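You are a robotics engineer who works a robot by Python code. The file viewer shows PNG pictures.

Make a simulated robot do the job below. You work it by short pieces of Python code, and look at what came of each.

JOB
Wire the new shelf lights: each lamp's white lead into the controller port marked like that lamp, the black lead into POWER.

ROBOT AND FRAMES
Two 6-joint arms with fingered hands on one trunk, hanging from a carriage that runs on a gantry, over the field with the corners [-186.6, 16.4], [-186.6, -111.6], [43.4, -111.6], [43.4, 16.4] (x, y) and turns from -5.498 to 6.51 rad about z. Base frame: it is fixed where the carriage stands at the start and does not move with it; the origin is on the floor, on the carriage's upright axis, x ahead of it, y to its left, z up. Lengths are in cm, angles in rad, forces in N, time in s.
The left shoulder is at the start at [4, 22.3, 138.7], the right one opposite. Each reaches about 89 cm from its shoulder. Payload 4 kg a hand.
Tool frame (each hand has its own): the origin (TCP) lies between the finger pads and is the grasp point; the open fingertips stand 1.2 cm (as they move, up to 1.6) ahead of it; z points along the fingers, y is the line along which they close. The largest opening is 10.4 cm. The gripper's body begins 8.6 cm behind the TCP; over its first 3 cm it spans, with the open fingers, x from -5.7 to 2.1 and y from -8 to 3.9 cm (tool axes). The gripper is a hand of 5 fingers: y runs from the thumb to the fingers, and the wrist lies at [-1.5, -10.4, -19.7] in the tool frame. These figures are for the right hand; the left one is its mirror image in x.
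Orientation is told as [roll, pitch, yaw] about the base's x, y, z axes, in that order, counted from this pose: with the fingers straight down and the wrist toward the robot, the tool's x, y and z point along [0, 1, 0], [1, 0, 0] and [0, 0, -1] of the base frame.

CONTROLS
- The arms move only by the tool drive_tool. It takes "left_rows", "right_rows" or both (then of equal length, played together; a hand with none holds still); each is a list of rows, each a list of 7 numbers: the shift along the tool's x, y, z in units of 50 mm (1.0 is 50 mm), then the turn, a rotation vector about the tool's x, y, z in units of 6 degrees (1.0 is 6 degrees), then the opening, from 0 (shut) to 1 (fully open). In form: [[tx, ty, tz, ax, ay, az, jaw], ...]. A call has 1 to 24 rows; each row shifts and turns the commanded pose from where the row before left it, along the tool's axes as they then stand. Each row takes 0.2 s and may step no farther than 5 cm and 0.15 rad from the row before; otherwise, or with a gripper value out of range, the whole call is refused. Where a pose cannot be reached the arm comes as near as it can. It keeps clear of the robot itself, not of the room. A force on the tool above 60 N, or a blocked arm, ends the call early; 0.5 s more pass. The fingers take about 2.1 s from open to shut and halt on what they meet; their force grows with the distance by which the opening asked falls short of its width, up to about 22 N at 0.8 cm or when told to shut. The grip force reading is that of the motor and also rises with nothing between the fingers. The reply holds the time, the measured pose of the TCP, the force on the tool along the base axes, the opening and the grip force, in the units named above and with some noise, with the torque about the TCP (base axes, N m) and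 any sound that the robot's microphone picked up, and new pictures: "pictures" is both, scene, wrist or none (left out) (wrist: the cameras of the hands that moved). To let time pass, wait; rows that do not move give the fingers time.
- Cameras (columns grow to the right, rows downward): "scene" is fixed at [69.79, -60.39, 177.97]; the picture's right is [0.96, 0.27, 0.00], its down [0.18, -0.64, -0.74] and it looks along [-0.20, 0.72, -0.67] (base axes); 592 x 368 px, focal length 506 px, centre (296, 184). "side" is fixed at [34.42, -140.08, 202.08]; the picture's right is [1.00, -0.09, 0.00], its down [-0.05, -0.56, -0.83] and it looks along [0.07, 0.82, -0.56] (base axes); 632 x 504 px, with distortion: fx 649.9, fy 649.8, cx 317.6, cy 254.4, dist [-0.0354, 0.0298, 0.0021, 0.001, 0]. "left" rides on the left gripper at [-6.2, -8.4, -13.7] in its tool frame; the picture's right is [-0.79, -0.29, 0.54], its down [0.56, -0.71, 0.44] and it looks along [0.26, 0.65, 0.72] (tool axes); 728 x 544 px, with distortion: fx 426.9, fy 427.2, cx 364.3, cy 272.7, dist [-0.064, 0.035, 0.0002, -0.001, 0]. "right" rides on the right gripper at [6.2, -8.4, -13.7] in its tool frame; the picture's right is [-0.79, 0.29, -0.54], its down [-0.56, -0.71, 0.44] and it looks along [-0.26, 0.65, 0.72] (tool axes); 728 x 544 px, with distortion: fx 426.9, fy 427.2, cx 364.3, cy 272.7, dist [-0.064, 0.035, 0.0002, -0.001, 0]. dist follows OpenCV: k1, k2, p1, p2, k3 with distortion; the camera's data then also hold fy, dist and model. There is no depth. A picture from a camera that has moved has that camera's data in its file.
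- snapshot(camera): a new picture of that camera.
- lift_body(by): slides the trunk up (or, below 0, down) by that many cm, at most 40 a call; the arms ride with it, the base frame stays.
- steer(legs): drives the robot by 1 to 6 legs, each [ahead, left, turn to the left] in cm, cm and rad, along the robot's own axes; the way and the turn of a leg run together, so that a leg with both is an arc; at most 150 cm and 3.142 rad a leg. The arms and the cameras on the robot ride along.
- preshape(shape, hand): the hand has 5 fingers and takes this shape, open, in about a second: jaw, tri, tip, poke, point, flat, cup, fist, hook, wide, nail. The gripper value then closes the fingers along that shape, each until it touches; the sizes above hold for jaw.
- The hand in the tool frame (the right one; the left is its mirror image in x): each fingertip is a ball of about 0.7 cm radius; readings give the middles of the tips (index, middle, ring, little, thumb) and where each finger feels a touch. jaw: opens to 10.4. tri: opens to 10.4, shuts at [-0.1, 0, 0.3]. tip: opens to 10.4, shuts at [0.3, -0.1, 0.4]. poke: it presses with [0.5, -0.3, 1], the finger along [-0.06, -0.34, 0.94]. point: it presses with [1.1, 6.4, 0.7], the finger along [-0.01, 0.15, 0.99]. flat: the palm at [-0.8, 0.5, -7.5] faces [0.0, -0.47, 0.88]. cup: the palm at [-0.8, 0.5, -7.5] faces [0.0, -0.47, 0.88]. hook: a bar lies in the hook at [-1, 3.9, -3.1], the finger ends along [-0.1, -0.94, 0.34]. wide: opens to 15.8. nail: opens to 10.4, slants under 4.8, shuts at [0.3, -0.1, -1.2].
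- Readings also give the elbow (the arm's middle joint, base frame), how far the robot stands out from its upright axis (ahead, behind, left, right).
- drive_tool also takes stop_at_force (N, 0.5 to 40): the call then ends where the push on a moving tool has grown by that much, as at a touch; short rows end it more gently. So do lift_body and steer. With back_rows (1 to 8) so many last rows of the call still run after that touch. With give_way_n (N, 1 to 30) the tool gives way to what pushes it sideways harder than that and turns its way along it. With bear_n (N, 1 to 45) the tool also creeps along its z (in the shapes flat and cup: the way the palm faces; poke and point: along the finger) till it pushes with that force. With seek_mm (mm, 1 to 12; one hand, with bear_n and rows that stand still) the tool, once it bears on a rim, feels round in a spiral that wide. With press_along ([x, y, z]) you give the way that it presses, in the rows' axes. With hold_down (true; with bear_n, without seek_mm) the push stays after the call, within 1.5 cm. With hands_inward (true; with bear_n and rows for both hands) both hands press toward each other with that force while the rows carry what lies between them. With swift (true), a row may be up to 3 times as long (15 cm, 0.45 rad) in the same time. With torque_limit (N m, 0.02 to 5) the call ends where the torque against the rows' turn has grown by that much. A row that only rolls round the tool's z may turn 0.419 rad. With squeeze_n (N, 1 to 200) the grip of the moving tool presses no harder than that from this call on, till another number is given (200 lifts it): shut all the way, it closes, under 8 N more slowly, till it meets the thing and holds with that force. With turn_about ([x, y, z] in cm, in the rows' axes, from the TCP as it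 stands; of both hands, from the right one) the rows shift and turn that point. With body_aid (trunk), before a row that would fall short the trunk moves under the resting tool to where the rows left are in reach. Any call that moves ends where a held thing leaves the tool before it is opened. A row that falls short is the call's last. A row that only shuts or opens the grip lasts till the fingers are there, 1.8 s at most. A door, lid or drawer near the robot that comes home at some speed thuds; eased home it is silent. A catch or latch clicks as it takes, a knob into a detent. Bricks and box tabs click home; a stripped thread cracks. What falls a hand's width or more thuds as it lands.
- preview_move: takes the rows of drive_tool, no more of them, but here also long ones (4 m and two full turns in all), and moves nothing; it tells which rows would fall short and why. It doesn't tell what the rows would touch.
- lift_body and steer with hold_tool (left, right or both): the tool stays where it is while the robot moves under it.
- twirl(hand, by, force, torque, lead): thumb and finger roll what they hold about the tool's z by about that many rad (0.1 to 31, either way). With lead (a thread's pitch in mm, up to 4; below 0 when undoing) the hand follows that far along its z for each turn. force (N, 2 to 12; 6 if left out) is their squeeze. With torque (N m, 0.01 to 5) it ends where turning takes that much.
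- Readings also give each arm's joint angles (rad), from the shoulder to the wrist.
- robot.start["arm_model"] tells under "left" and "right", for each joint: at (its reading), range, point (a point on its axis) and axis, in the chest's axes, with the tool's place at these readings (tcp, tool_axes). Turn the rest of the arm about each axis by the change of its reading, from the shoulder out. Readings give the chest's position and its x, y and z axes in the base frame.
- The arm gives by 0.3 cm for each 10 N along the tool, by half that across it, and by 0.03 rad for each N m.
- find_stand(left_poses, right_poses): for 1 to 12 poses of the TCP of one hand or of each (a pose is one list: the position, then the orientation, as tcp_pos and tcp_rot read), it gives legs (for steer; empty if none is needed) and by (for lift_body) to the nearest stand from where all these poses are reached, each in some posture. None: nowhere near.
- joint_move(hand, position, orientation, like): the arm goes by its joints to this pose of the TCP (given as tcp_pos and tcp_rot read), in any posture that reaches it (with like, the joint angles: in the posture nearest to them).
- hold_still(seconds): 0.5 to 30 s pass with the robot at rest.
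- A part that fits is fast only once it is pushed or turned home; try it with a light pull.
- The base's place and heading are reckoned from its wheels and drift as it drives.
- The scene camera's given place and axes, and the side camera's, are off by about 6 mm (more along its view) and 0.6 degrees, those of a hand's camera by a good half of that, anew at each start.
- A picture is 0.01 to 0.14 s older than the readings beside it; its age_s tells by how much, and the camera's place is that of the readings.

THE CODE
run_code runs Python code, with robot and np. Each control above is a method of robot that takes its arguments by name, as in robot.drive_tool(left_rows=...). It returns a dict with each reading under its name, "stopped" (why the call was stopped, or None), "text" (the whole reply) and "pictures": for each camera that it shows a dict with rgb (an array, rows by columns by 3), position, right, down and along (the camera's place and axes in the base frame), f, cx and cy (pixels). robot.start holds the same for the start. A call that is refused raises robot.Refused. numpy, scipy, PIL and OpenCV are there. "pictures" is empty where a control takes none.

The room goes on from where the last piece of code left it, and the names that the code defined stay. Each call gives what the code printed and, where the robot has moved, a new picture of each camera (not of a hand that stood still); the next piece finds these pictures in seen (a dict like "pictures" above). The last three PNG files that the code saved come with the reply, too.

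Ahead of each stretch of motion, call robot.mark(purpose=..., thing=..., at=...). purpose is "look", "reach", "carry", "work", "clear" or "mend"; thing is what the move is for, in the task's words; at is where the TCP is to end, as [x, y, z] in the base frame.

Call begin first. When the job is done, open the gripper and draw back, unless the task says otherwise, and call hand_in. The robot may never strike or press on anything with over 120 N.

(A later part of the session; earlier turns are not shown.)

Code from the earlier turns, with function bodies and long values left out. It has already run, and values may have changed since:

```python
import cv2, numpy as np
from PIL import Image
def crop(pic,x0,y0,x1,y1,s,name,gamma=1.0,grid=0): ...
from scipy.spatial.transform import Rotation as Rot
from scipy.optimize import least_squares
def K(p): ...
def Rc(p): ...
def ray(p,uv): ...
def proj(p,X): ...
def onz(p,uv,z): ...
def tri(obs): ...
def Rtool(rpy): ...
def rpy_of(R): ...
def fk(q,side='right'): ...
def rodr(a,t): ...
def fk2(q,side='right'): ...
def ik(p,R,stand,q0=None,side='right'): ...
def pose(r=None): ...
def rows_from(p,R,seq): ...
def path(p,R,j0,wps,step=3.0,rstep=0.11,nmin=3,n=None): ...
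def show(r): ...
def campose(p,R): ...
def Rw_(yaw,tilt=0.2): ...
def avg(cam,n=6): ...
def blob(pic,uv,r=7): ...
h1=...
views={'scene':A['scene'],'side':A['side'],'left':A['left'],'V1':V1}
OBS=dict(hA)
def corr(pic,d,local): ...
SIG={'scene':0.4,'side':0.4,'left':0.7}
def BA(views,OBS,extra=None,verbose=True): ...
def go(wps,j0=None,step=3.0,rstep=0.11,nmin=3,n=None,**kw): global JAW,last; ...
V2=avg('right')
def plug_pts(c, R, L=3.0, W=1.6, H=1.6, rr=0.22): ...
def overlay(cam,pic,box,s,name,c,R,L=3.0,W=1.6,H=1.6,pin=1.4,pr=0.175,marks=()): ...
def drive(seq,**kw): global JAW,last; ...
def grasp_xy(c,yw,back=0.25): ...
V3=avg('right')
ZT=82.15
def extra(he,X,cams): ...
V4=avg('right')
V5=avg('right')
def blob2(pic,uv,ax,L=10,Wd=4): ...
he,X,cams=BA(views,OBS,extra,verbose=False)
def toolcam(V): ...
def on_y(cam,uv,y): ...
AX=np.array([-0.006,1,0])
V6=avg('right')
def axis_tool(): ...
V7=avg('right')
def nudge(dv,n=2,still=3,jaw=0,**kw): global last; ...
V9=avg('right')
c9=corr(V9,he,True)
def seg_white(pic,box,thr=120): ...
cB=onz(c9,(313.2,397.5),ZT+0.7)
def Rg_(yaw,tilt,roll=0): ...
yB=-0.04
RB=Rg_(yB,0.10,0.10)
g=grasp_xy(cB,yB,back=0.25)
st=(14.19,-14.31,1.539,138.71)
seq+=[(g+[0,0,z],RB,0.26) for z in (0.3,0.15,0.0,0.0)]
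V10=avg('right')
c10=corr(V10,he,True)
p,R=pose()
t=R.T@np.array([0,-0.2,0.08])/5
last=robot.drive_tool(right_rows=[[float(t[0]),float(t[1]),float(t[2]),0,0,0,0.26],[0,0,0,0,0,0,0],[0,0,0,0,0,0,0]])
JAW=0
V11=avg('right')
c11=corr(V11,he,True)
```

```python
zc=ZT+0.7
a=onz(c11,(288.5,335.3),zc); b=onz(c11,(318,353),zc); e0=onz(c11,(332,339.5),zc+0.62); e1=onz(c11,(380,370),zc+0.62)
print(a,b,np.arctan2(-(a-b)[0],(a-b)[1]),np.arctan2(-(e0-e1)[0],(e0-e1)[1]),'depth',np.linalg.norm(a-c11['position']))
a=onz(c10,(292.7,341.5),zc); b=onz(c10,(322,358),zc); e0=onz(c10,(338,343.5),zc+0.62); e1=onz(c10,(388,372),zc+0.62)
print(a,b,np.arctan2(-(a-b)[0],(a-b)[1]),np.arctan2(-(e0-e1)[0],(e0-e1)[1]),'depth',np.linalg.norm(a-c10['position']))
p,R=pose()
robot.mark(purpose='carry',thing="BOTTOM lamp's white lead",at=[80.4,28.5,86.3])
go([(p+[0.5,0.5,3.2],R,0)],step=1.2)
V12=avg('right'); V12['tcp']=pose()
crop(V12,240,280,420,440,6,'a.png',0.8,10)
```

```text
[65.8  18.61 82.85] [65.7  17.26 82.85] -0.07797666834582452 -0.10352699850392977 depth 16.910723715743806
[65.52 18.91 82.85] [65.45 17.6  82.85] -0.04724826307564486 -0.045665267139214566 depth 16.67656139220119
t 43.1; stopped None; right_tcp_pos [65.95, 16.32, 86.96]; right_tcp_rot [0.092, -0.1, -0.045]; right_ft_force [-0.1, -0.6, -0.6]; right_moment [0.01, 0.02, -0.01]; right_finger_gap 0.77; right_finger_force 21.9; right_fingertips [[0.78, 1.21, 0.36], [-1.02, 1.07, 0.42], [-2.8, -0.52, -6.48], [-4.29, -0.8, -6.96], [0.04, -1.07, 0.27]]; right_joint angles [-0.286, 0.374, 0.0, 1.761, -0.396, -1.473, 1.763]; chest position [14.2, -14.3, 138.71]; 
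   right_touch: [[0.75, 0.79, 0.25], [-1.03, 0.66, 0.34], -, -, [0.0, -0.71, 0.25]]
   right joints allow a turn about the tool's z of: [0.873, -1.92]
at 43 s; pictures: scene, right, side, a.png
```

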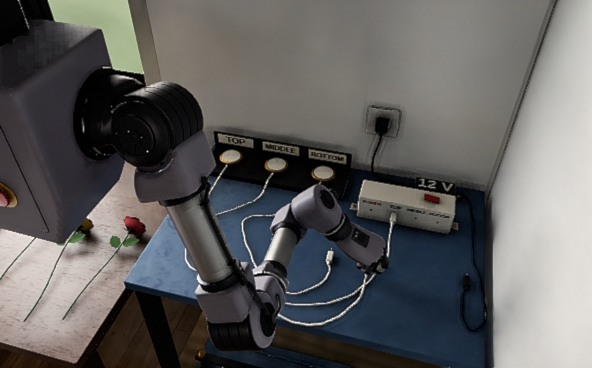

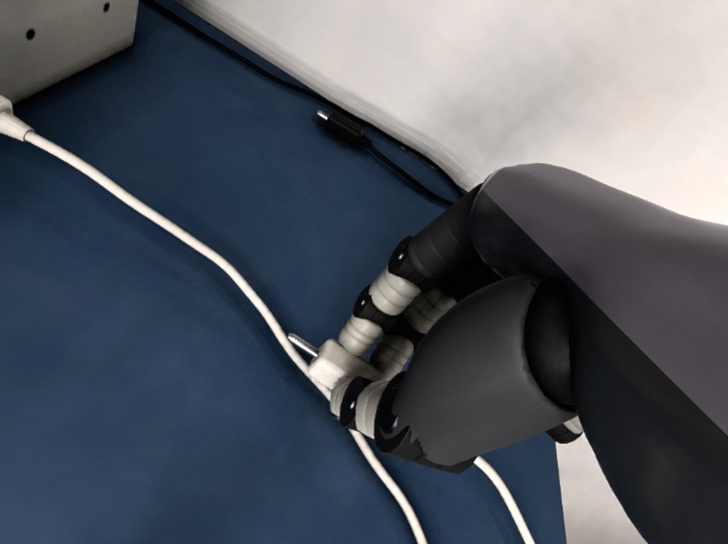

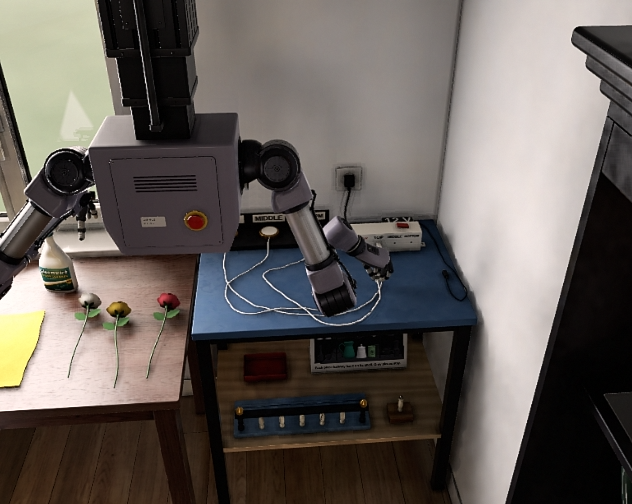

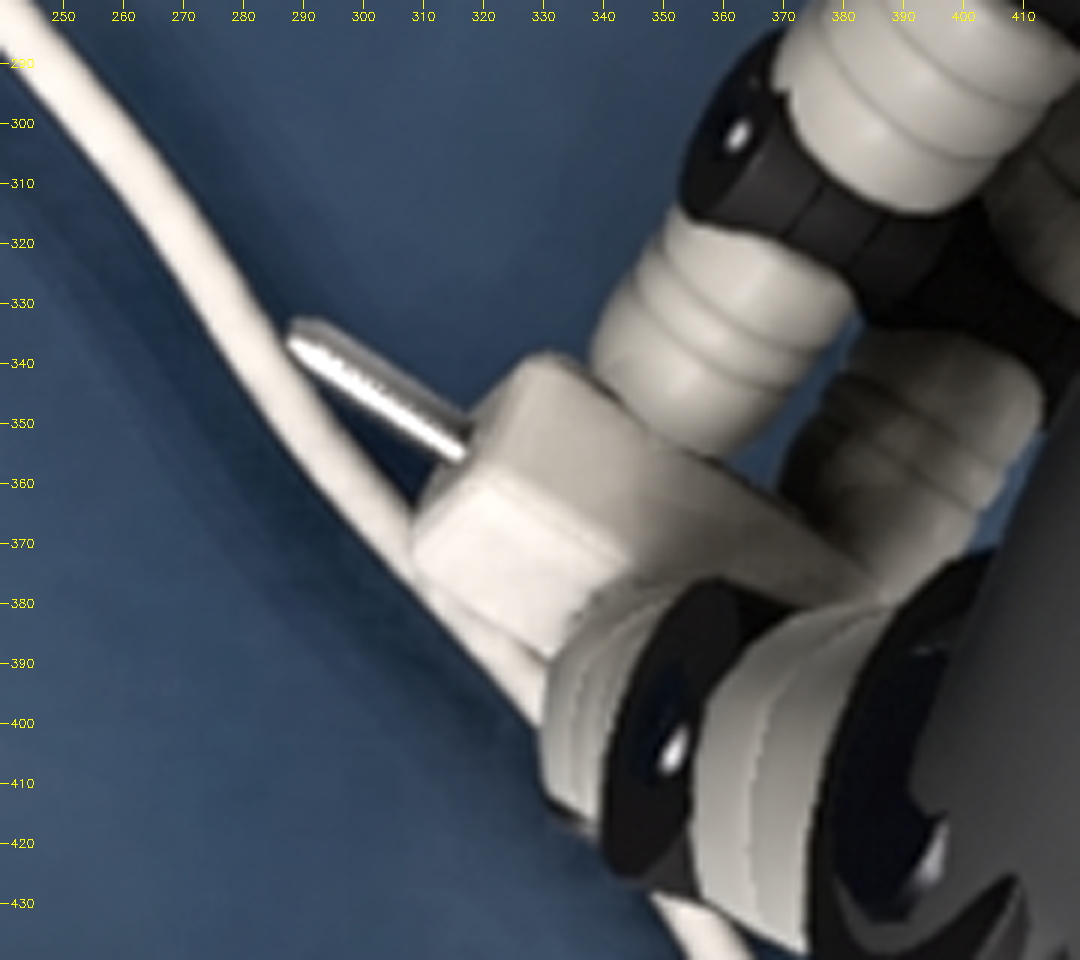

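```python
CT=[toolcam(V) for V in (V2,V3,V4,V5,V6,V7,V9,V10,V11,V12)]
TC=dict(CT[0]); TC['position']=np.mean([c['position'] for c in CT],0)
for k in ('right','down','along'): TC[k]=np.mean([c[k] for c in CT],0)
print(TC['position'],np.std([c['position'] for c in CT],0))
def tip_tool(uv,dep):
    o,d=ray(TC,uv); return o+d*dep
print('T tip',tip_tool((285.5,344.3),16.8))
tipt=tip_tool((289.3,334.5),16.9); print(tipt)
Ri=Rg_(0.055,0.105,0.10)
pre=X['BOTTOM']-4.2*AX-Ri@tipt; print(pre)
robot.mark(purpose='carry',thing="BOTTOM lamp's white lead",at=[float(v) for v in pre])
go([((73,20.5,87.6),Rg_(0.0,0.1,0.1),0),((79,25.6,86.8),Ri,0),(pre,Ri,0)],step=2.0)
V13=avg('right'); V13['tcp']=pose()
print(proj(corr(V13,he,True),[X[k] for k in h1]))
crop(V13,100,200,420,440,4,'a.png',0.8,10)
```

```text
[  6.18  -7.95 -13.42] [0.1  0.06 0.05]
T tip [ 2.9  -0.21  1.12]
[2.96 0.19 1.04]
[80.3  28.61 86.2 ]
t 46.3; stopped None; right_tcp_pos [80.27, 28.36, 86.07]; right_tcp_rot [0.102, -0.101, 0.057]; right_ft_force [0.2, 0.1, -0.5]; right_moment [0.02, 0.01, 0.0]; right_finger_gap 0.77; right_finger_force 22.2; right_fingertips [[0.78, 1.21, 0.36], [-1.02, 1.07, 0.42], [-2.8, -0.52, -6.48], [-4.29, -0.8, -6.96], [0.04, -1.07, 0.27]]; right_joint angles [0.171, 0.529, 0.0, 1.098, -0.23, -1.093, 1.555]; chest position [14.2, -14.3, 138.71]; 
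   right_touch: [[0.66, 0.85, 0.32], [-0.98, 0.68, 0.44], -, -, [0.0, -0.71, 0.31]]
   right joints allow a turn about the tool's z of: [1.047, -2.094]
[[-19708.31  18758.55]
 [  -187.37    657.48]
 [    78.09    389.92]
 [   189.97    269.33]]
at 46 s; pictures: scene, right, side, a.png
```

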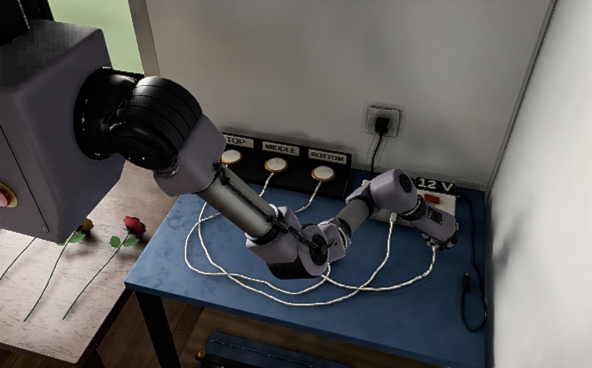

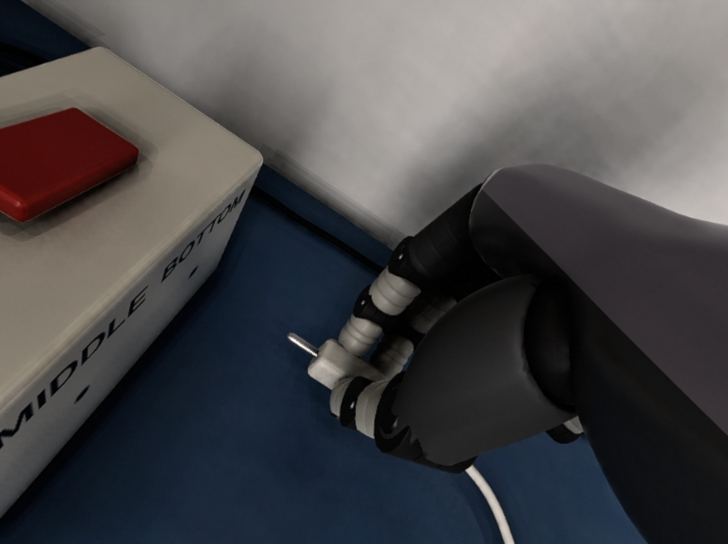

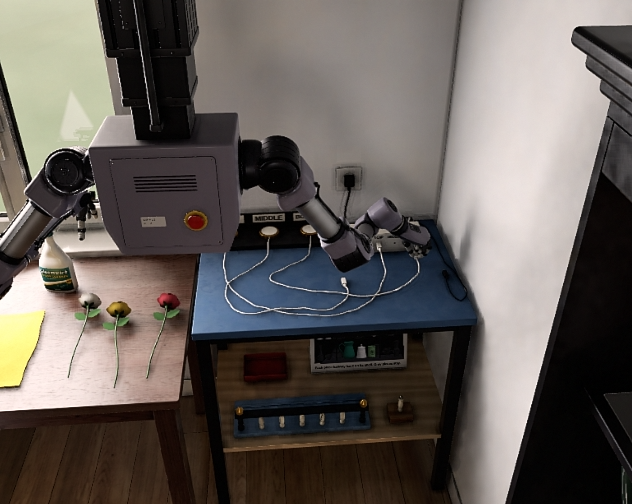

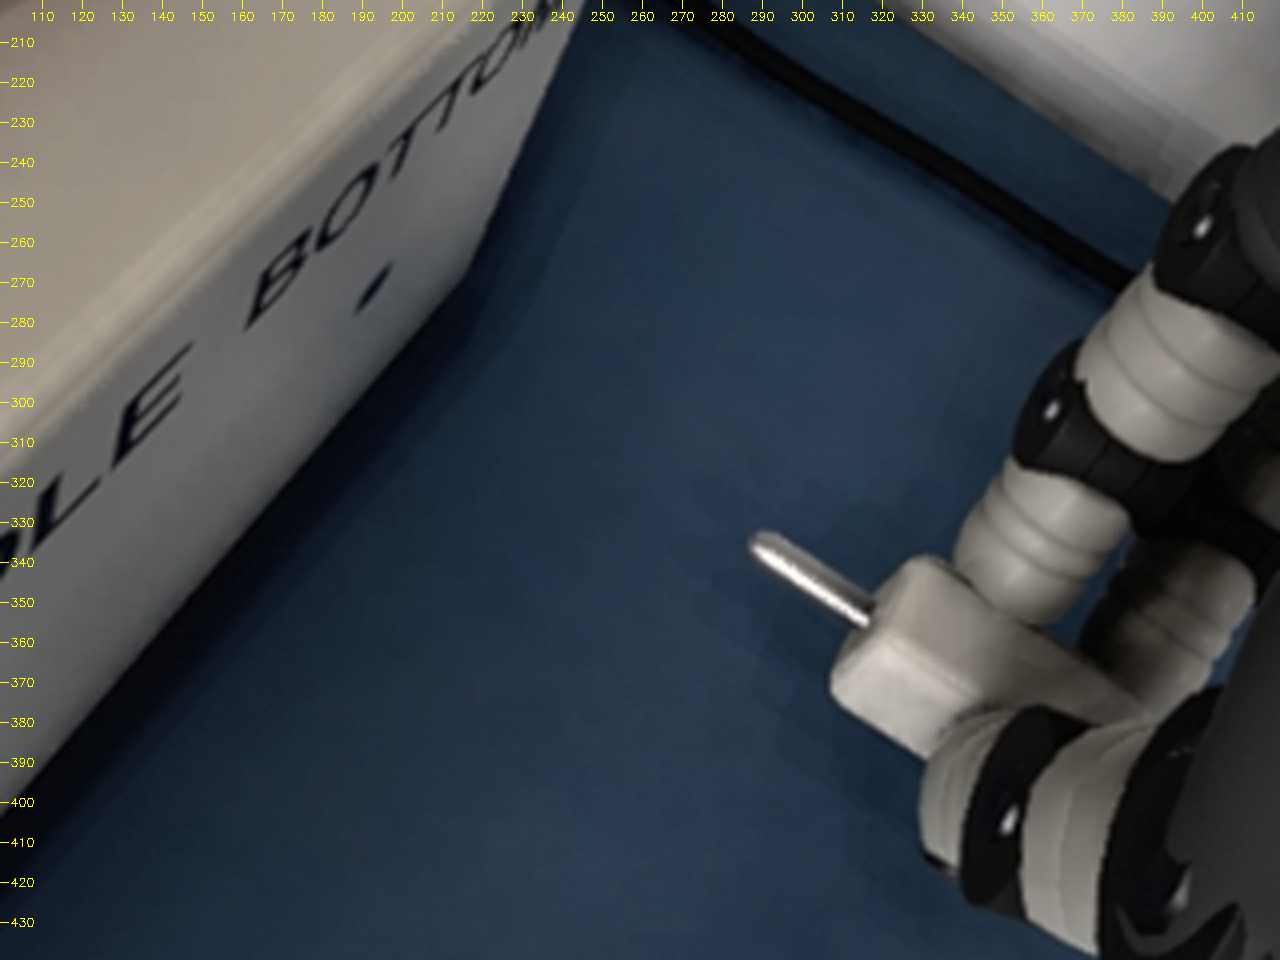

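```python
def montage(items,name,r=16,s=8,cols=5):
    tiles=[]
    for lab,V,uv in items:
        u,v=int(round(uv[0])),int(round(uv[1])); im=cv2.copyMakeBorder(V['rgb'],r,r,r,r,cv2.BORDER_CONSTANT)
        a=im[v:v+2*r+1,u:u+2*r+1]; a=(255*(a/255.)**0.7).astype(np.uint8); a=cv2.resize(a,None,fx=s,fy=s,interpolation=cv2.INTER_CUBIC)
        c=(int((uv[0]-u+r+.5)*s),int((uv[1]-v+r+.5)*s)); cv2.drawMarker(a,c,(255,0,0),cv2.MARKER_CROSS,12,1)
        cv2.putText(a,'%s %.1f,%.1f'%(lab,uv[0],uv[1]),(2,14),0,0.5,(255,255,0),1); tiles.append(a)
    while len(tiles)%cols: tiles.append(np.zeros_like(tiles[0]))
    Image.fromarray(np.vstack([np.hstack(tiles[i:i+cols]) for i in range(0,len(tiles),cols)])).save(name)
montage([('P9',V9,(326,80)),('P10',V10,(337,72)),('P11',V11,(333,70.5)),('P12',V12,(319,113)),('P2',V2,(358,260.5)),('P3',V3,(379,229.5)),
('s9',V9,(13,116)),('s10',V10,(25,49)),('s11',V11,(16,45)),('s12',V12,(28,135)),
('M9',V9,(17,6)),('M12',V12,(30,34)),('B12',V12,(106,7)),('M13',V13,(82,393)),('B13',V13,(192.5,271.5)),
('t13',V13,(288.7,334.3)),('t11',V11,(288.5,335.3)),('t10',V10,(292.7,341.5)),('t9',V9,(258.5,369)),('c13',V13,(261,156))],'a.png')
```

```text
at 46 s; pictures: a.png
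```

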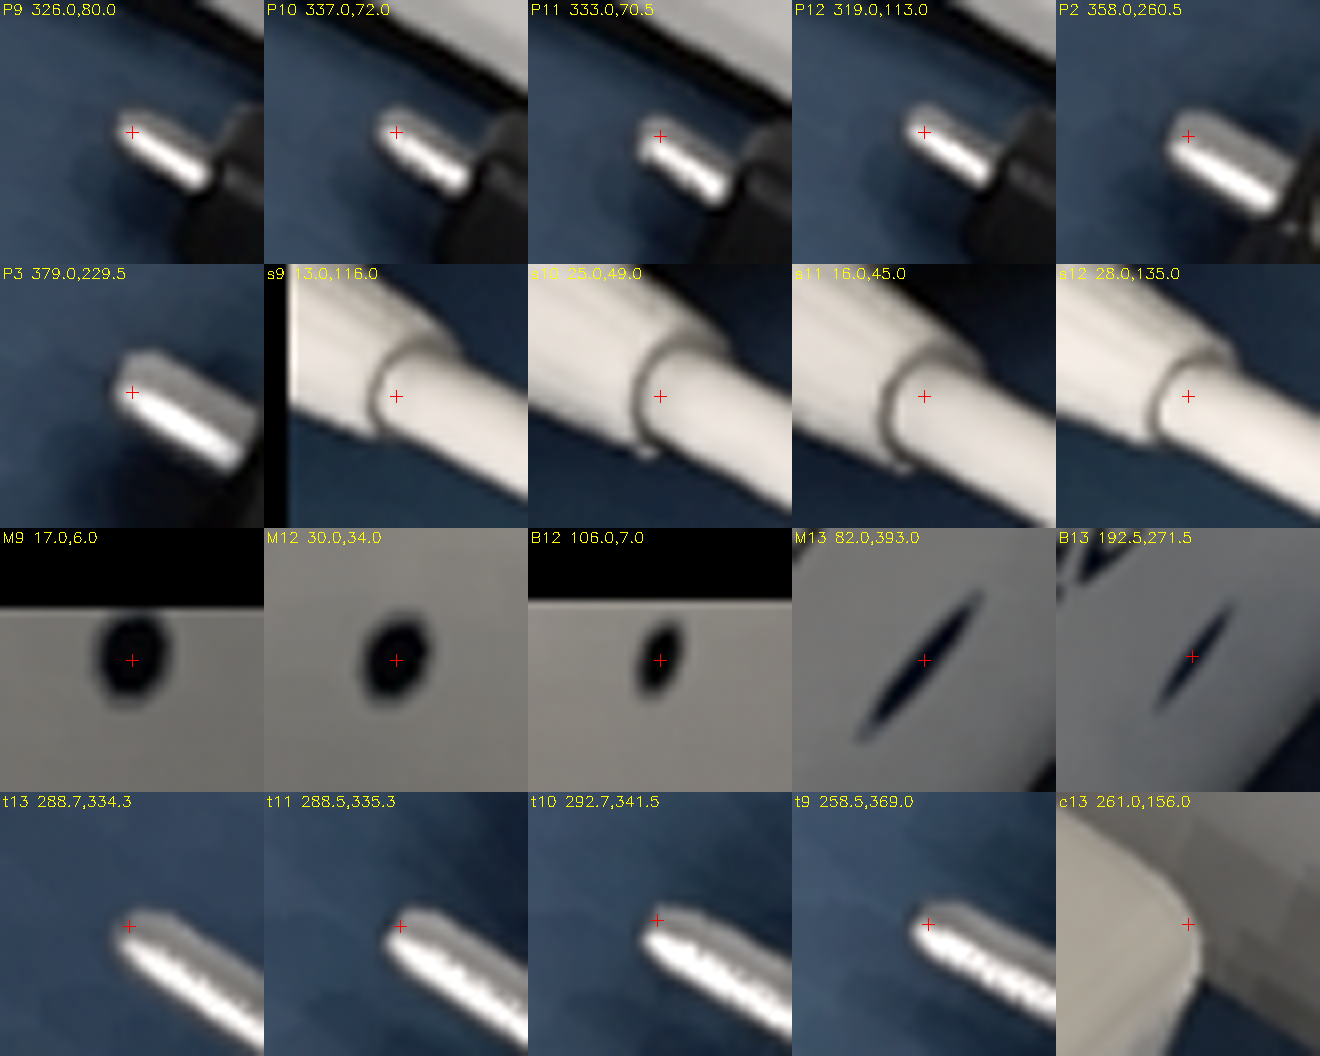

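```python
import inspect
views.update(V9=V9,V10=V10,V11=V11,V12=V12,V13=V13)
OBS['tipP'].update(V9=(325.5,79.3),V10=(336.2,71),V11=(332,69.7),V12=(318.2,112))
OBS['srT']=dict(V9=(14.2,115),V10=(26.2,48.5),V11=(16.2,45.8),V12=(27.8,134.8))
OBS['MIDDLE'].update(V9=(17,5.7),V12=blob(V12,(30,34),9),V13=blob2(V13,(82,393),(0.64,-0.77),16,6))
OBS['BOTTOM'].update(V12=(106,6.9),V13=blob2(V13,(192.5,271.5),(0.6,-0.8),11,5))
OBS['tipB2']=dict(V9=(258.5,368.8),V10=(292.7,342))
def BA(views,OBS,extra=None,verbose=True):
    vn=list(views);pn=[k for k in OBS if len(OBS[k])>1]
    X0=np.array([X[k] if k in X else tri([(views[c],uv) for c,uv in OBS[k].items()])[0] for k in pn])
    def unpack(x):
        he=x[:6];dv=x[6:6+6*len(vn)].reshape(-1,6);XX=x[6+6*len(vn):].reshape(-1,3)
        cams={n:corr(corr(views[n],he,True) if n[0]=='V' else views[n],dv[i],False) for i,n in enumerate(vn)}
        return he,dv,dict(zip(pn,XX)),cams
    def f(x):
        he,dv,XX,cams=unpack(x); r=[he[:3]/0.3,he[3:]/0.005]
        for i,n in enumerate(vn):
            sp,sr=(0.07,0.002) if n[0]=='V' else ((0.45,0.007) if n=='left' else (0.8,0.011))
            r+=[dv[i,:3]/sp,dv[i,3:]/sr]
            ks=[k for k in pn if n in OBS[k]]
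            if ks:
                e=proj(cams[n],[XX[k] for k in ks]).reshape(-1,2)-np.array([OBS[k][n] for k in ks])
                s=np.array([SIG.get(n,0.35)*(1 if k in h1 else 2.0) for k in ks]); r.append((e/s[:,None]).ravel())
        Z=np.array([XX[k] for k in h1]); r.append((Z[:,2]-Z[:,2].mean())/0.02)
        Zp=np.array([XX[k][2] for k in ['plugM','plugB','plugT','tipB','tipB2']]); r.append((Zp-Zp.mean())/0.08)
        if extra: r.append(extra(he,XX,cams))
        return np.concatenate(r)
    s=least_squares(f,np.r_[np.zeros(6+6*len(vn)),X0.ravel()],x_scale='jac',loss='soft_l1',max_nfev=30)
    he,dv,XX,cams=unpack(s.x)
    if verbose:
        print('cost',s.cost,'he',he[:3],he[3:]*57.3)
        for i,k in enumerate(pn): print(k,XX[k],{c:np.round(proj(cams[c],XX[k])-OBS[k][c],1).tolist() for c in OBS[k]})
        for i,n in enumerate(vn): print(n,dv[i,:3],dv[i,3:]*1000)
    return he,XX,cams
he,X,cams=BA(views,OBS,extra)
a=onz(cams['V11'],(288.5,335.5),X['tipB2'][2]); depB=np.linalg.norm(a-cams['V11']['position']); print('depth B',depB,'depth T',np.linalg.norm(X['tipT']-cams['V3']['position']))
o,d=ray(cams['V13'],(288.7,334.6)); print(X['BOTTOM']-(o+d*depB),d)
o,d=ray(cams['V5'],(285.5,344.3)); print('T was',X['TOP']-(o+d*np.linalg.norm(X['tipT']-cams['V3']['position'])))
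```

```text
cost 15.991745231611247 he [-0.14 -0.29  0.43] [ 0.09 -0.05 -0.09]
POWER [63.38 35.76 85.52] {'scene': [0.0, -0.1], 'side': [0.0, -0.1], 'left': [0.1, 0.0], 'V1': [0.0, 0.0], 'V5': [-0.0, -0.0]}
TOP [69.37 35.78 85.51] {'scene': [0.1, -0.0], 'side': [-0.2, -0.1], 'left': [-0.1, -0.1], 'V1': [-0.0, 0.0], 'V5': [0.0, -0.0]}
MIDDLE [74.87 35.79 85.52] {'scene': [-0.0, -0.1], 'side': [0.0, -0.0], 'left': [0.1, 0.0], 'V1': [-0.1, -0.0], 'V5': [-0.0, 0.2], 'V9': [0.0, 0.0], 'V12': [0.1, -0.1], 'V13': [-0.0, -0.0]}
BOTTOM [80.38 35.81 85.52] {'scene': [0.1, -0.0], 'side': [0.0, -0.1], 'left': [0.0, 0.0], 'V1': [-0.1, 0.0], 'V2': [-0.0, 0.0], 'V3': [0.0, -0.0], 'V5': [0.0, -0.1], 'V12': [-0.0, 0.1], 'V13': [0.0, 0.0]}
screwL [58.75 39.28 82.27] {'scene': [0.2, 0.1], 'side': [-0.2, -0.2], 'left': [0.2, 0.0]}
red [77.88 39.47 90.07] {'scene': [-0.1, 0.0], 'side': [-0.1, 0.0], 'left': [-0.1, 0.2], 'V1': [0.1, -0.0]}
plugM [56.11 19.8  82.87] {'scene': [-0.4, 0.3], 'left': [-0.7, 0.3], 'side': [0.2, 0.9]}
plugB [65.5  15.77 82.85] {'scene': [-0.3, 0.8], 'side': [0.1, -0.2], 'left': [-0.2, -0.3], 'V1': [-0.1, -0.0]}
plugT [80.23 21.67 82.85] {'scene': [-0.3, 0.3], 'side': [-0.3, 0.0], 'left': [-0.1, -0.2], 'V2': [-0.0, -0.3], 'V3': [0.0, 0.1]}
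plugP [88.53 21.14 82.79] {'scene': [-0.1, 0.1], 'side': [0.1, -0.1], 'left': [-0.1, 0.0]}
tipB [65.67 18.58 82.82] {'left': [-0.6, -1.0], 'V1': [-0.1, 0.0]}
cross [64.37  5.42 82.39] {'scene': [1.2, -0.7], 'left': [3.2, 0.6], 'side': [0.3, -0.1]}
cornerTR [83.75 36.02 89.16] {'left': [0.2, 0.5], 'V1': [0.2, -0.7], 'side': [0.4, 1.2], 'scene': [-0.7, 0.3], 'V2': [-0.0, 0.1]}
tipT [80.02 24.44 82.85] {'left': [-0.6, -0.2], 'V2': [0.2, -0.1], 'V3': [-0.2, 0.1]}
tipP [88.26 23.41 82.84] {'left': [0.1, -0.1], 'V2': [0.0, 0.7], 'V3': [0.2, -0.5], 'V9': [0.2, -0.1], 'V10': [-0.1, 0.2], 'V11': [-0.3, 0.1], 'V12': [-0.1, -0.1]}
srT [69.39 31.76 85.5 ] {'V9': [0.2, 0.1], 'V10': [-0.0, 0.0], 'V11': [0.0, -0.1], 'V12': [-0.1, -0.0]}
tipB2 [65.58 18.78 82.82] {'V9': [-0.4, 0.1], 'V10': [0.4, -0.1]}
scene [ 0.07  0.36 -0.13] [-7.4  -0.32 -0.04]
side [ 0.15 -0.09 -0.03] [ 1.26  2.26 -1.48]
left [-0.06 -0.14  0.1 ] [2.45 0.58 4.17]
V1 [-0.06  0.05  0.02] [-1.47 -0.13 -1.44]
V2 [-0.05 -0.03 -0.06] [ 0.77 -1.38 -0.17]
V3 [ 0.03 -0.    0.04] [-0.11  1.04  0.34]
V5 [-0.   -0.02  0.01] [0.17 0.4  0.14]
V9 [ 0.01 -0.03 -0.04] [0.56 0.2  1.68]
V10 [ 0.02 -0.09  0.01] [ 0.85 -0.08  0.19]
V11 [-0.    0.05 -0.  ] [-0.57 -0.49 -0.86]
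V12 [ 0.02 -0.   -0.  ] [ 0.09 -0.06  0.42]
V13 [0.01 0.07 0.01] [-0.59 -0.01 -0.04]
depth B 16.904054177102005 depth T 16.78862376810763
[-0.01  4.28  0.17] [ 0.57 -0.07 -0.82]
T was [0.15 4.24 0.03]
at 46 s; pictures: none, as the robot has not moved
```

```python
AX=np.array([-0.004,1,0])
D=np.array([-0.05,4.28,0.24]); p,R=pose(); contact=p+D
robot.mark(purpose='work',thing="BOTTOM lamp's white lead into port BOTTOM",at=[float(v) for v in contact+1.4*AX])
seq=[(contact+AX*s,R,0) for s in [-3.4,-2.4,-1.4,-0.7]+list(np.arange(-0.45,1.7,0.15))]
drive(seq,stop_at_force=5.0)
print('in by',pose()[0]-contact)
V14=avg('right'); V14['tcp']=pose()
crop(V14,240,250,440,440,5,'a.png',0.8,10)
```

```text
t 50.2; stopped stopped in row 14 (right hand): the force on the tool changed by as much as was asked; the commanded pose now lies on the row's line, as far along as the tool got; right_tcp_pos [80.26, 33.16, 86.24]; right_tcp_rot [0.103, -0.104, 0.057]; right_ft_force [0.3, -3.3, 0.9]; right_moment [0.04, 0.0, -0.03]; right_finger_gap 0.78; right_finger_force 21.8; right_fingertips [[0.69, 1.32, 0.37], [-1.02, 1.07, 0.42], [-2.8, -0.52, -6.48], [-4.29, -0.8, -6.96], [0.04, -1.07, 0.27]]; right_joint angles [0.37, 0.468, 0.0, 0.866, -0.319, -1.025, 1.527]; chest position [14.21, -14.32, 138.71]; 
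   right_touch: [[0.66, 0.78, 0.37], [-0.99, 0.71, 0.39], -, -, [0.04, -0.61, 0.36]]
   right joints allow a turn about the tool's z of: [0.524, -1.92]
   stopped in row 14 (right hand): the force on the tool changed by as much as was asked; the commanded pose now lies on the row's line, as far along as the tool got
in by [ 0.04  0.52 -0.07]
at 50 s; pictures: scene, right, side, a.png
```

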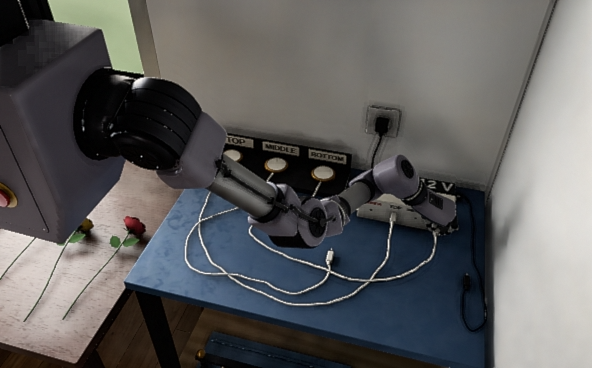

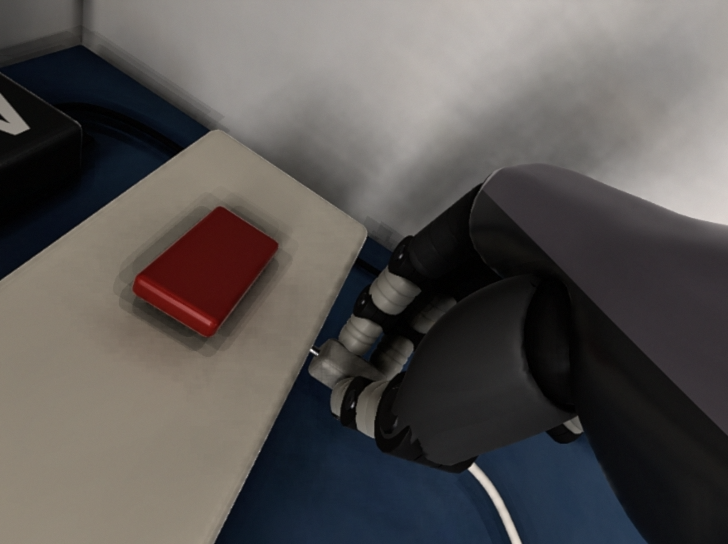

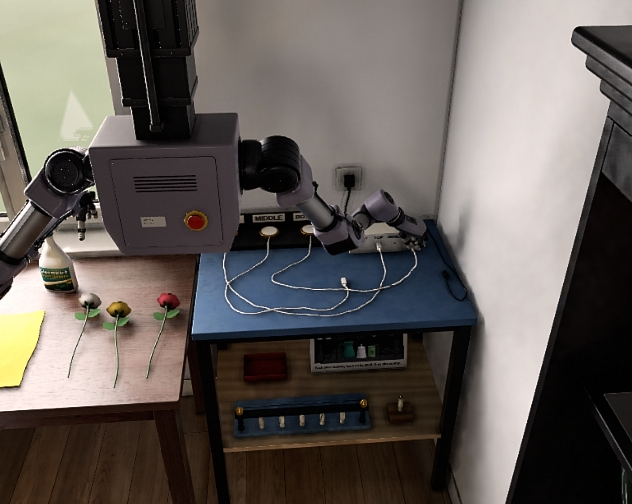

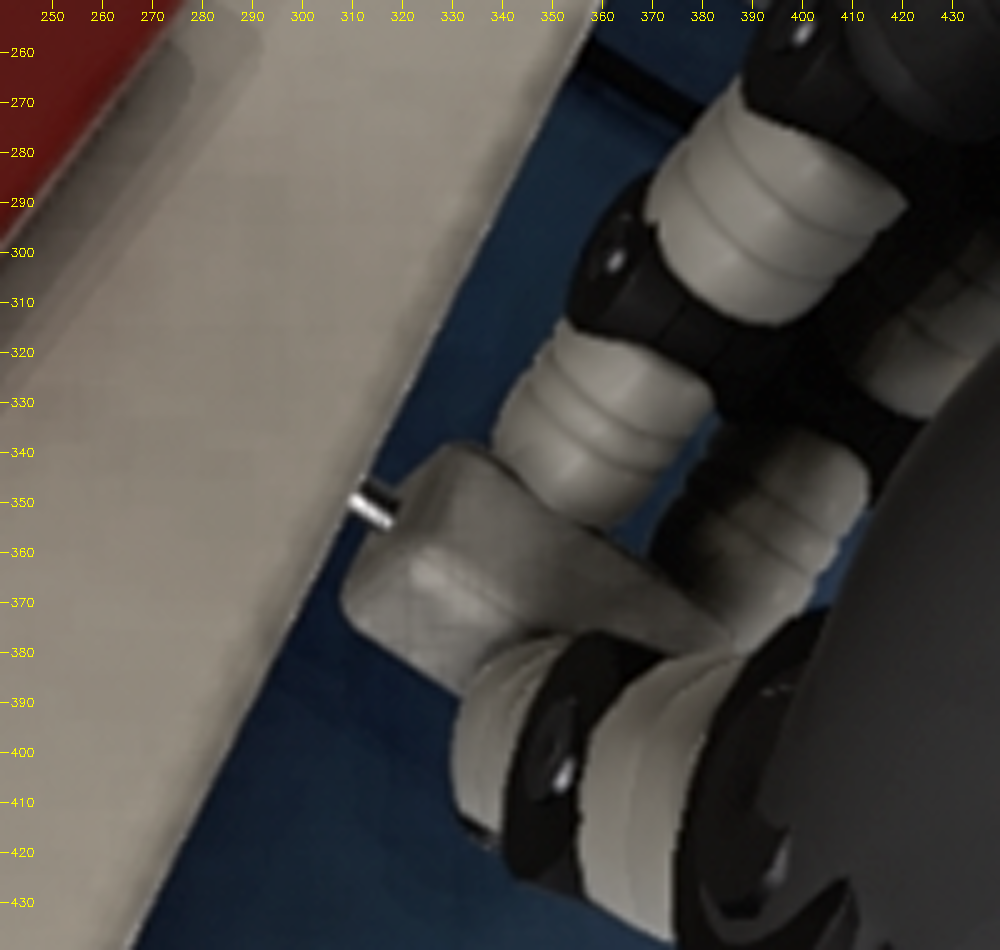

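```python
last=robot.drive_tool(right_rows=[[0,0,0,0,0,0,0]]*10,bear_n=14,press_along=axis_tool()); show(last)
print('in by',pose()[0]-contact)
V15=avg('right'); V15['tcp']=pose()
crop(V15,260,250,440,440,5,'a.png',0.8,10)
```

```text
t 52.4; stopped None; right_tcp_pos [80.36, 33.69, 86.07]; right_tcp_rot [0.094, -0.102, 0.055]; right_ft_force [1.4, -14.2, 4.3]; right_moment [-0.07, 0.01, -0.04]; right_finger_gap 0.78; right_finger_force 22.0; right_fingertips [[0.68, 1.12, 0.32], [-1.02, 1.07, 0.42], [-2.71, -0.42, -6.63], [-4.25, -0.72, -7.02], [-0.08, -1.11, 0.3]]; right_joint angles [0.408, 0.457, 0.0, 0.813, -0.34, -1.016, 1.524]; chest position [14.25, -14.52, 138.57]; 
   right_mean force: [0.46, -9.68, 3.63]
   right_touch: [[0.66, 0.79, 0.26], [-0.99, 0.71, 0.39], -, -, [-0.07, -0.64, 0.27]]
   right joints allow a turn about the tool's z of: [0.524, -1.745]
in by [ 0.14  1.05 -0.24]
at 52 s; pictures: scene, right, side, a.png
```

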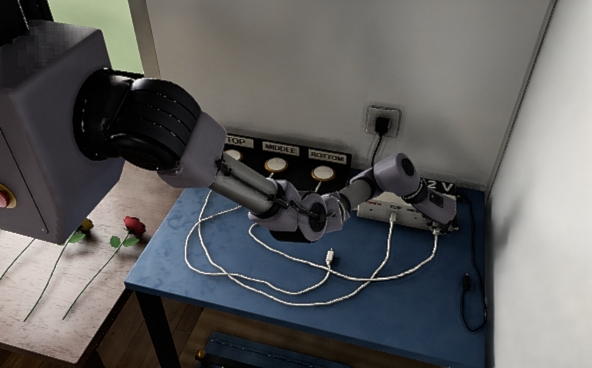

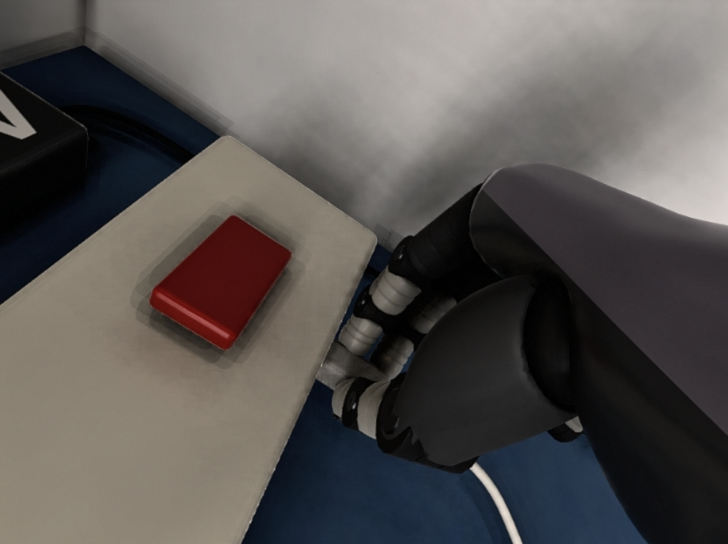

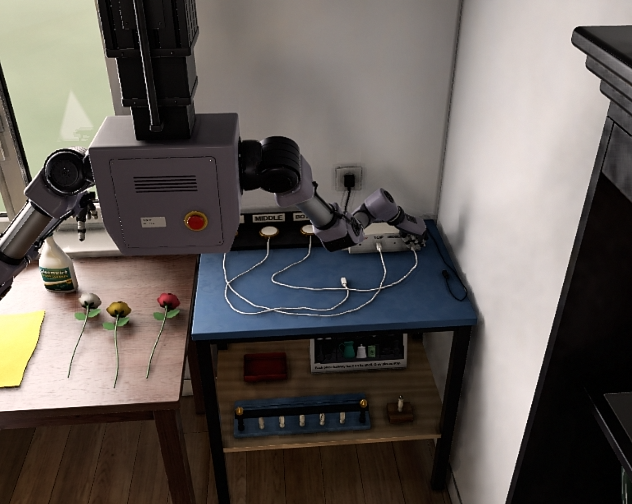

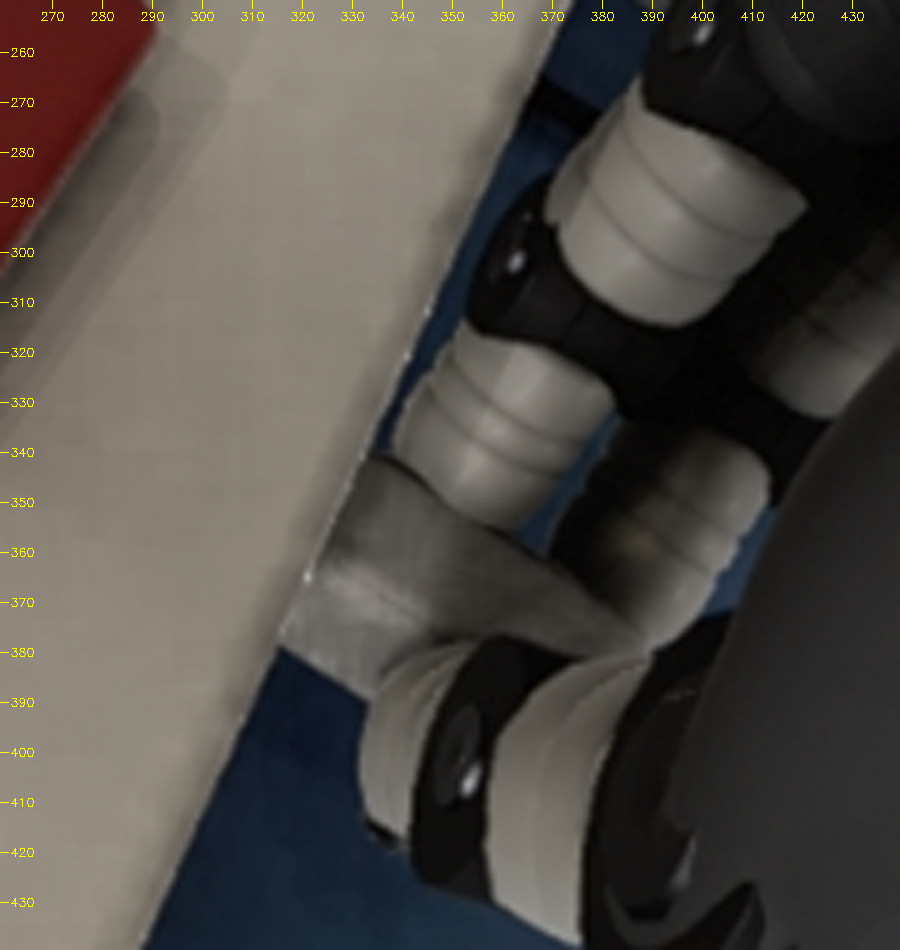

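```python
t=pose()[1].T@np.array([-0.08,0,0.3])/5/3
last=robot.drive_tool(right_rows=[[float(t[0]),float(t[1]),float(t[2]),0,0,0,0]]*3+[[0,0,0,0,0,0,0]]*7,bear_n=17,press_along=axis_tool()); show(last)
print('in by',pose()[0]-contact)
V15=avg('right'); V15['tcp']=pose()
crop(V15,260,250,440,440,5,'a.png',0.8,10)
```

```text
t 54.6; stopped None; right_tcp_pos [80.34, 34.4, 86.35]; right_tcp_rot [0.089, -0.1, 0.056]; right_ft_force [0.5, -16.0, 2.3]; right_moment [-0.05, 0.03, 0.0]; right_finger_gap 0.77; right_finger_force 22.0; right_fingertips [[0.68, 1.12, 0.32], [-1.02, 1.07, 0.42], [-2.71, -0.42, -6.63], [-4.25, -0.72, -7.02], [-0.08, -1.11, 0.3]]; right_joint angles [0.443, 0.45, 0.0, 0.775, -0.354, -1.009, 1.518]; chest position [14.24, -14.55, 138.57]; 
   right_mean force: [0.86, -12.48, 1.88]
   right_touch: [[0.7, 0.75, 0.26], [-1.05, 0.72, 0.36], -, -, [-0.09, -0.61, 0.29]]
   right joints allow a turn about the tool's z of: [0.349, -1.745]
   heard: snap
in by [0.12 1.76 0.04]
at 55 s; pictures: scene, right, side, a.png
```

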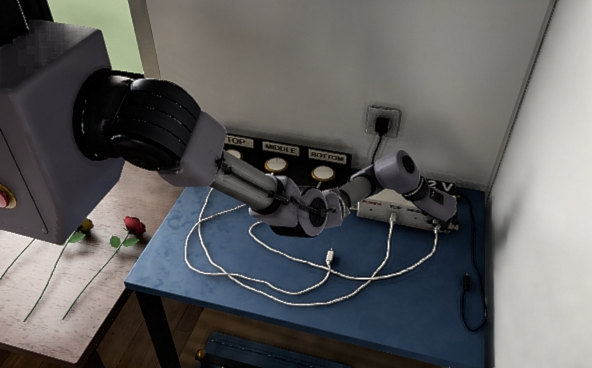

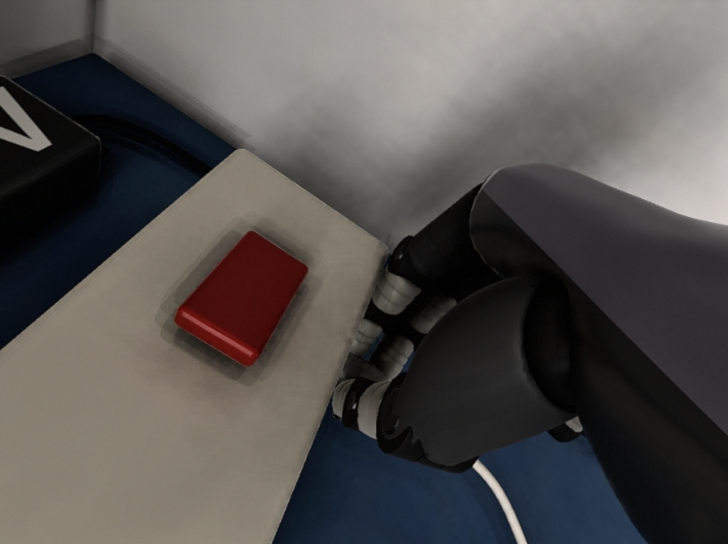

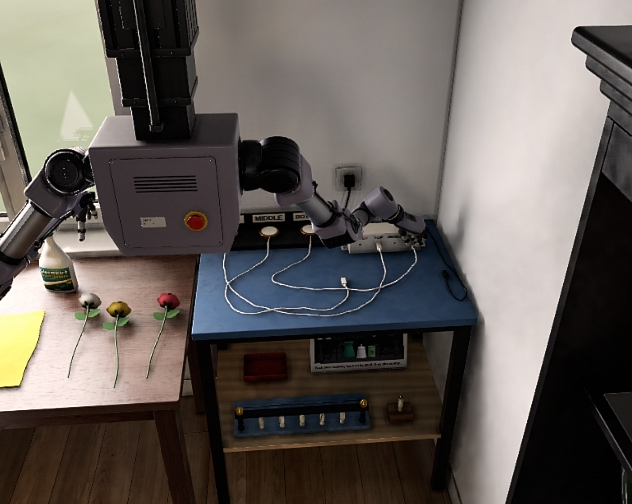

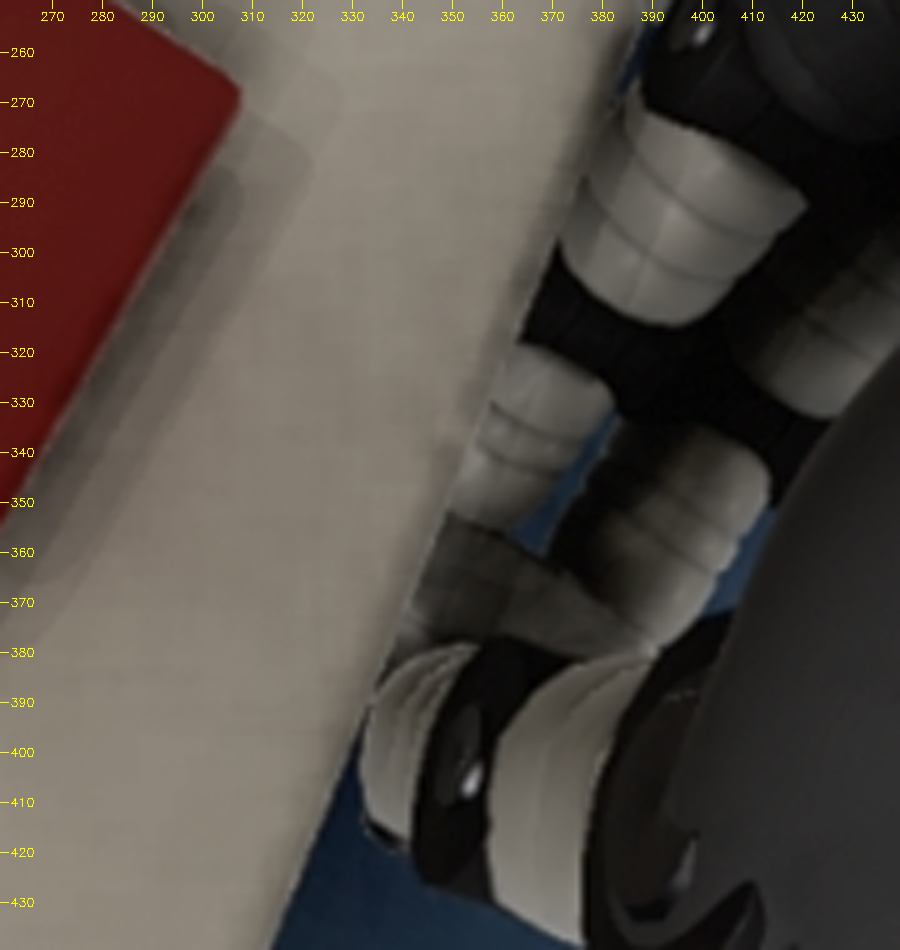

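```python
def fy(r=None):
    r=r or last; return (r.get('right_mean force') or r['right_ft_force'])[1]
def step_back(d,n=3,still=3):
    global last
    t=pose()[1].T@(-d*AX)/5/n
    last=robot.drive_tool(right_rows=[[float(t[0]),float(t[1]),float(t[2]),0,0,0,0]]*n+[[0,0,0,0,0,0,0]]*still)
    print('back',d,'pos',last['right_tcp_pos'],'F',last['right_ft_force'],'mean',last.get('right_mean force'),last['stopped'],[l for l in last['text'].split('\n') if 'heard' in l])
p_in=pose()[0]
robot.mark(purpose='work',thing="BOTTOM lamp's white lead: light pull",at=[float(v) for v in p_in-0.2*AX])
step_back(0.15)
```

```text
back 0.15 pos [80.33, 34.36, 86.36] F [2.3, -15.4, 1.4] mean [1.81, -14.91, 2.02] None []
at 56 s; pictures: scene, side
```

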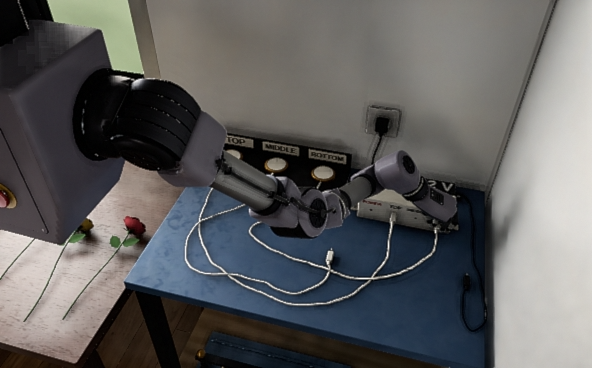

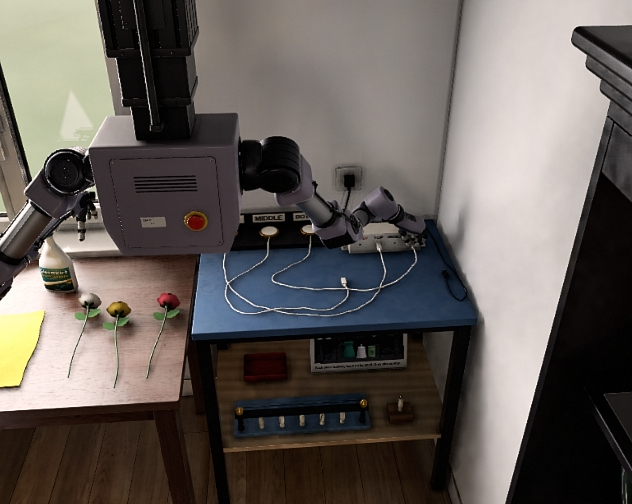

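```python
def light_pull(target=2.3):
    global last
    f=-fy(); u=pose()[1].T@(-AX)/5
    steps=[0.22]*int(max(0,f-3)/15/0.22)+[0.07]*12
    last=robot.drive_tool(right_rows=[[float(u[0]*s),float(u[1]*s),float(u[2]*s),0,0,0,0] for s in steps],stop_at_force=float(f+target)); show(last)
light_pull(2.0)
print(pose()[0]-p_in)
V16=avg('right'); crop(V16,260,250,440,440,5,'a.png',0.8,10)
```

```text
t 59.3; stopped None; right_tcp_pos [80.06, 33.92, 86.48]; right_tcp_rot [0.111, -0.098, 0.064]; right_ft_force [1.6, 6.8, -4.5]; right_moment [0.0, -0.01, 0.09]; right_finger_gap 0.74; right_finger_force 21.7; right_fingertips [[0.75, 1.37, 0.4], [-1.02, 1.07, 0.42], [-2.71, -0.42, -6.63], [-4.25, -0.72, -7.02], [0.23, -1.18, 0.35]]; right_joint angles [0.386, 0.463, 0.0, 0.853, -0.319, -1.016, 1.518]; chest position [14.23, -14.25, 138.68]; 
   right_touch: [[0.76, 0.83, 0.39], [-0.97, 0.7, 0.4], -, -, [0.07, -0.63, 0.24]]
   right joints allow a turn about the tool's z of: [0.524, -1.745]
[-0.28 -0.48  0.13]
at 59 s; pictures: scene, left, side, a.png
```

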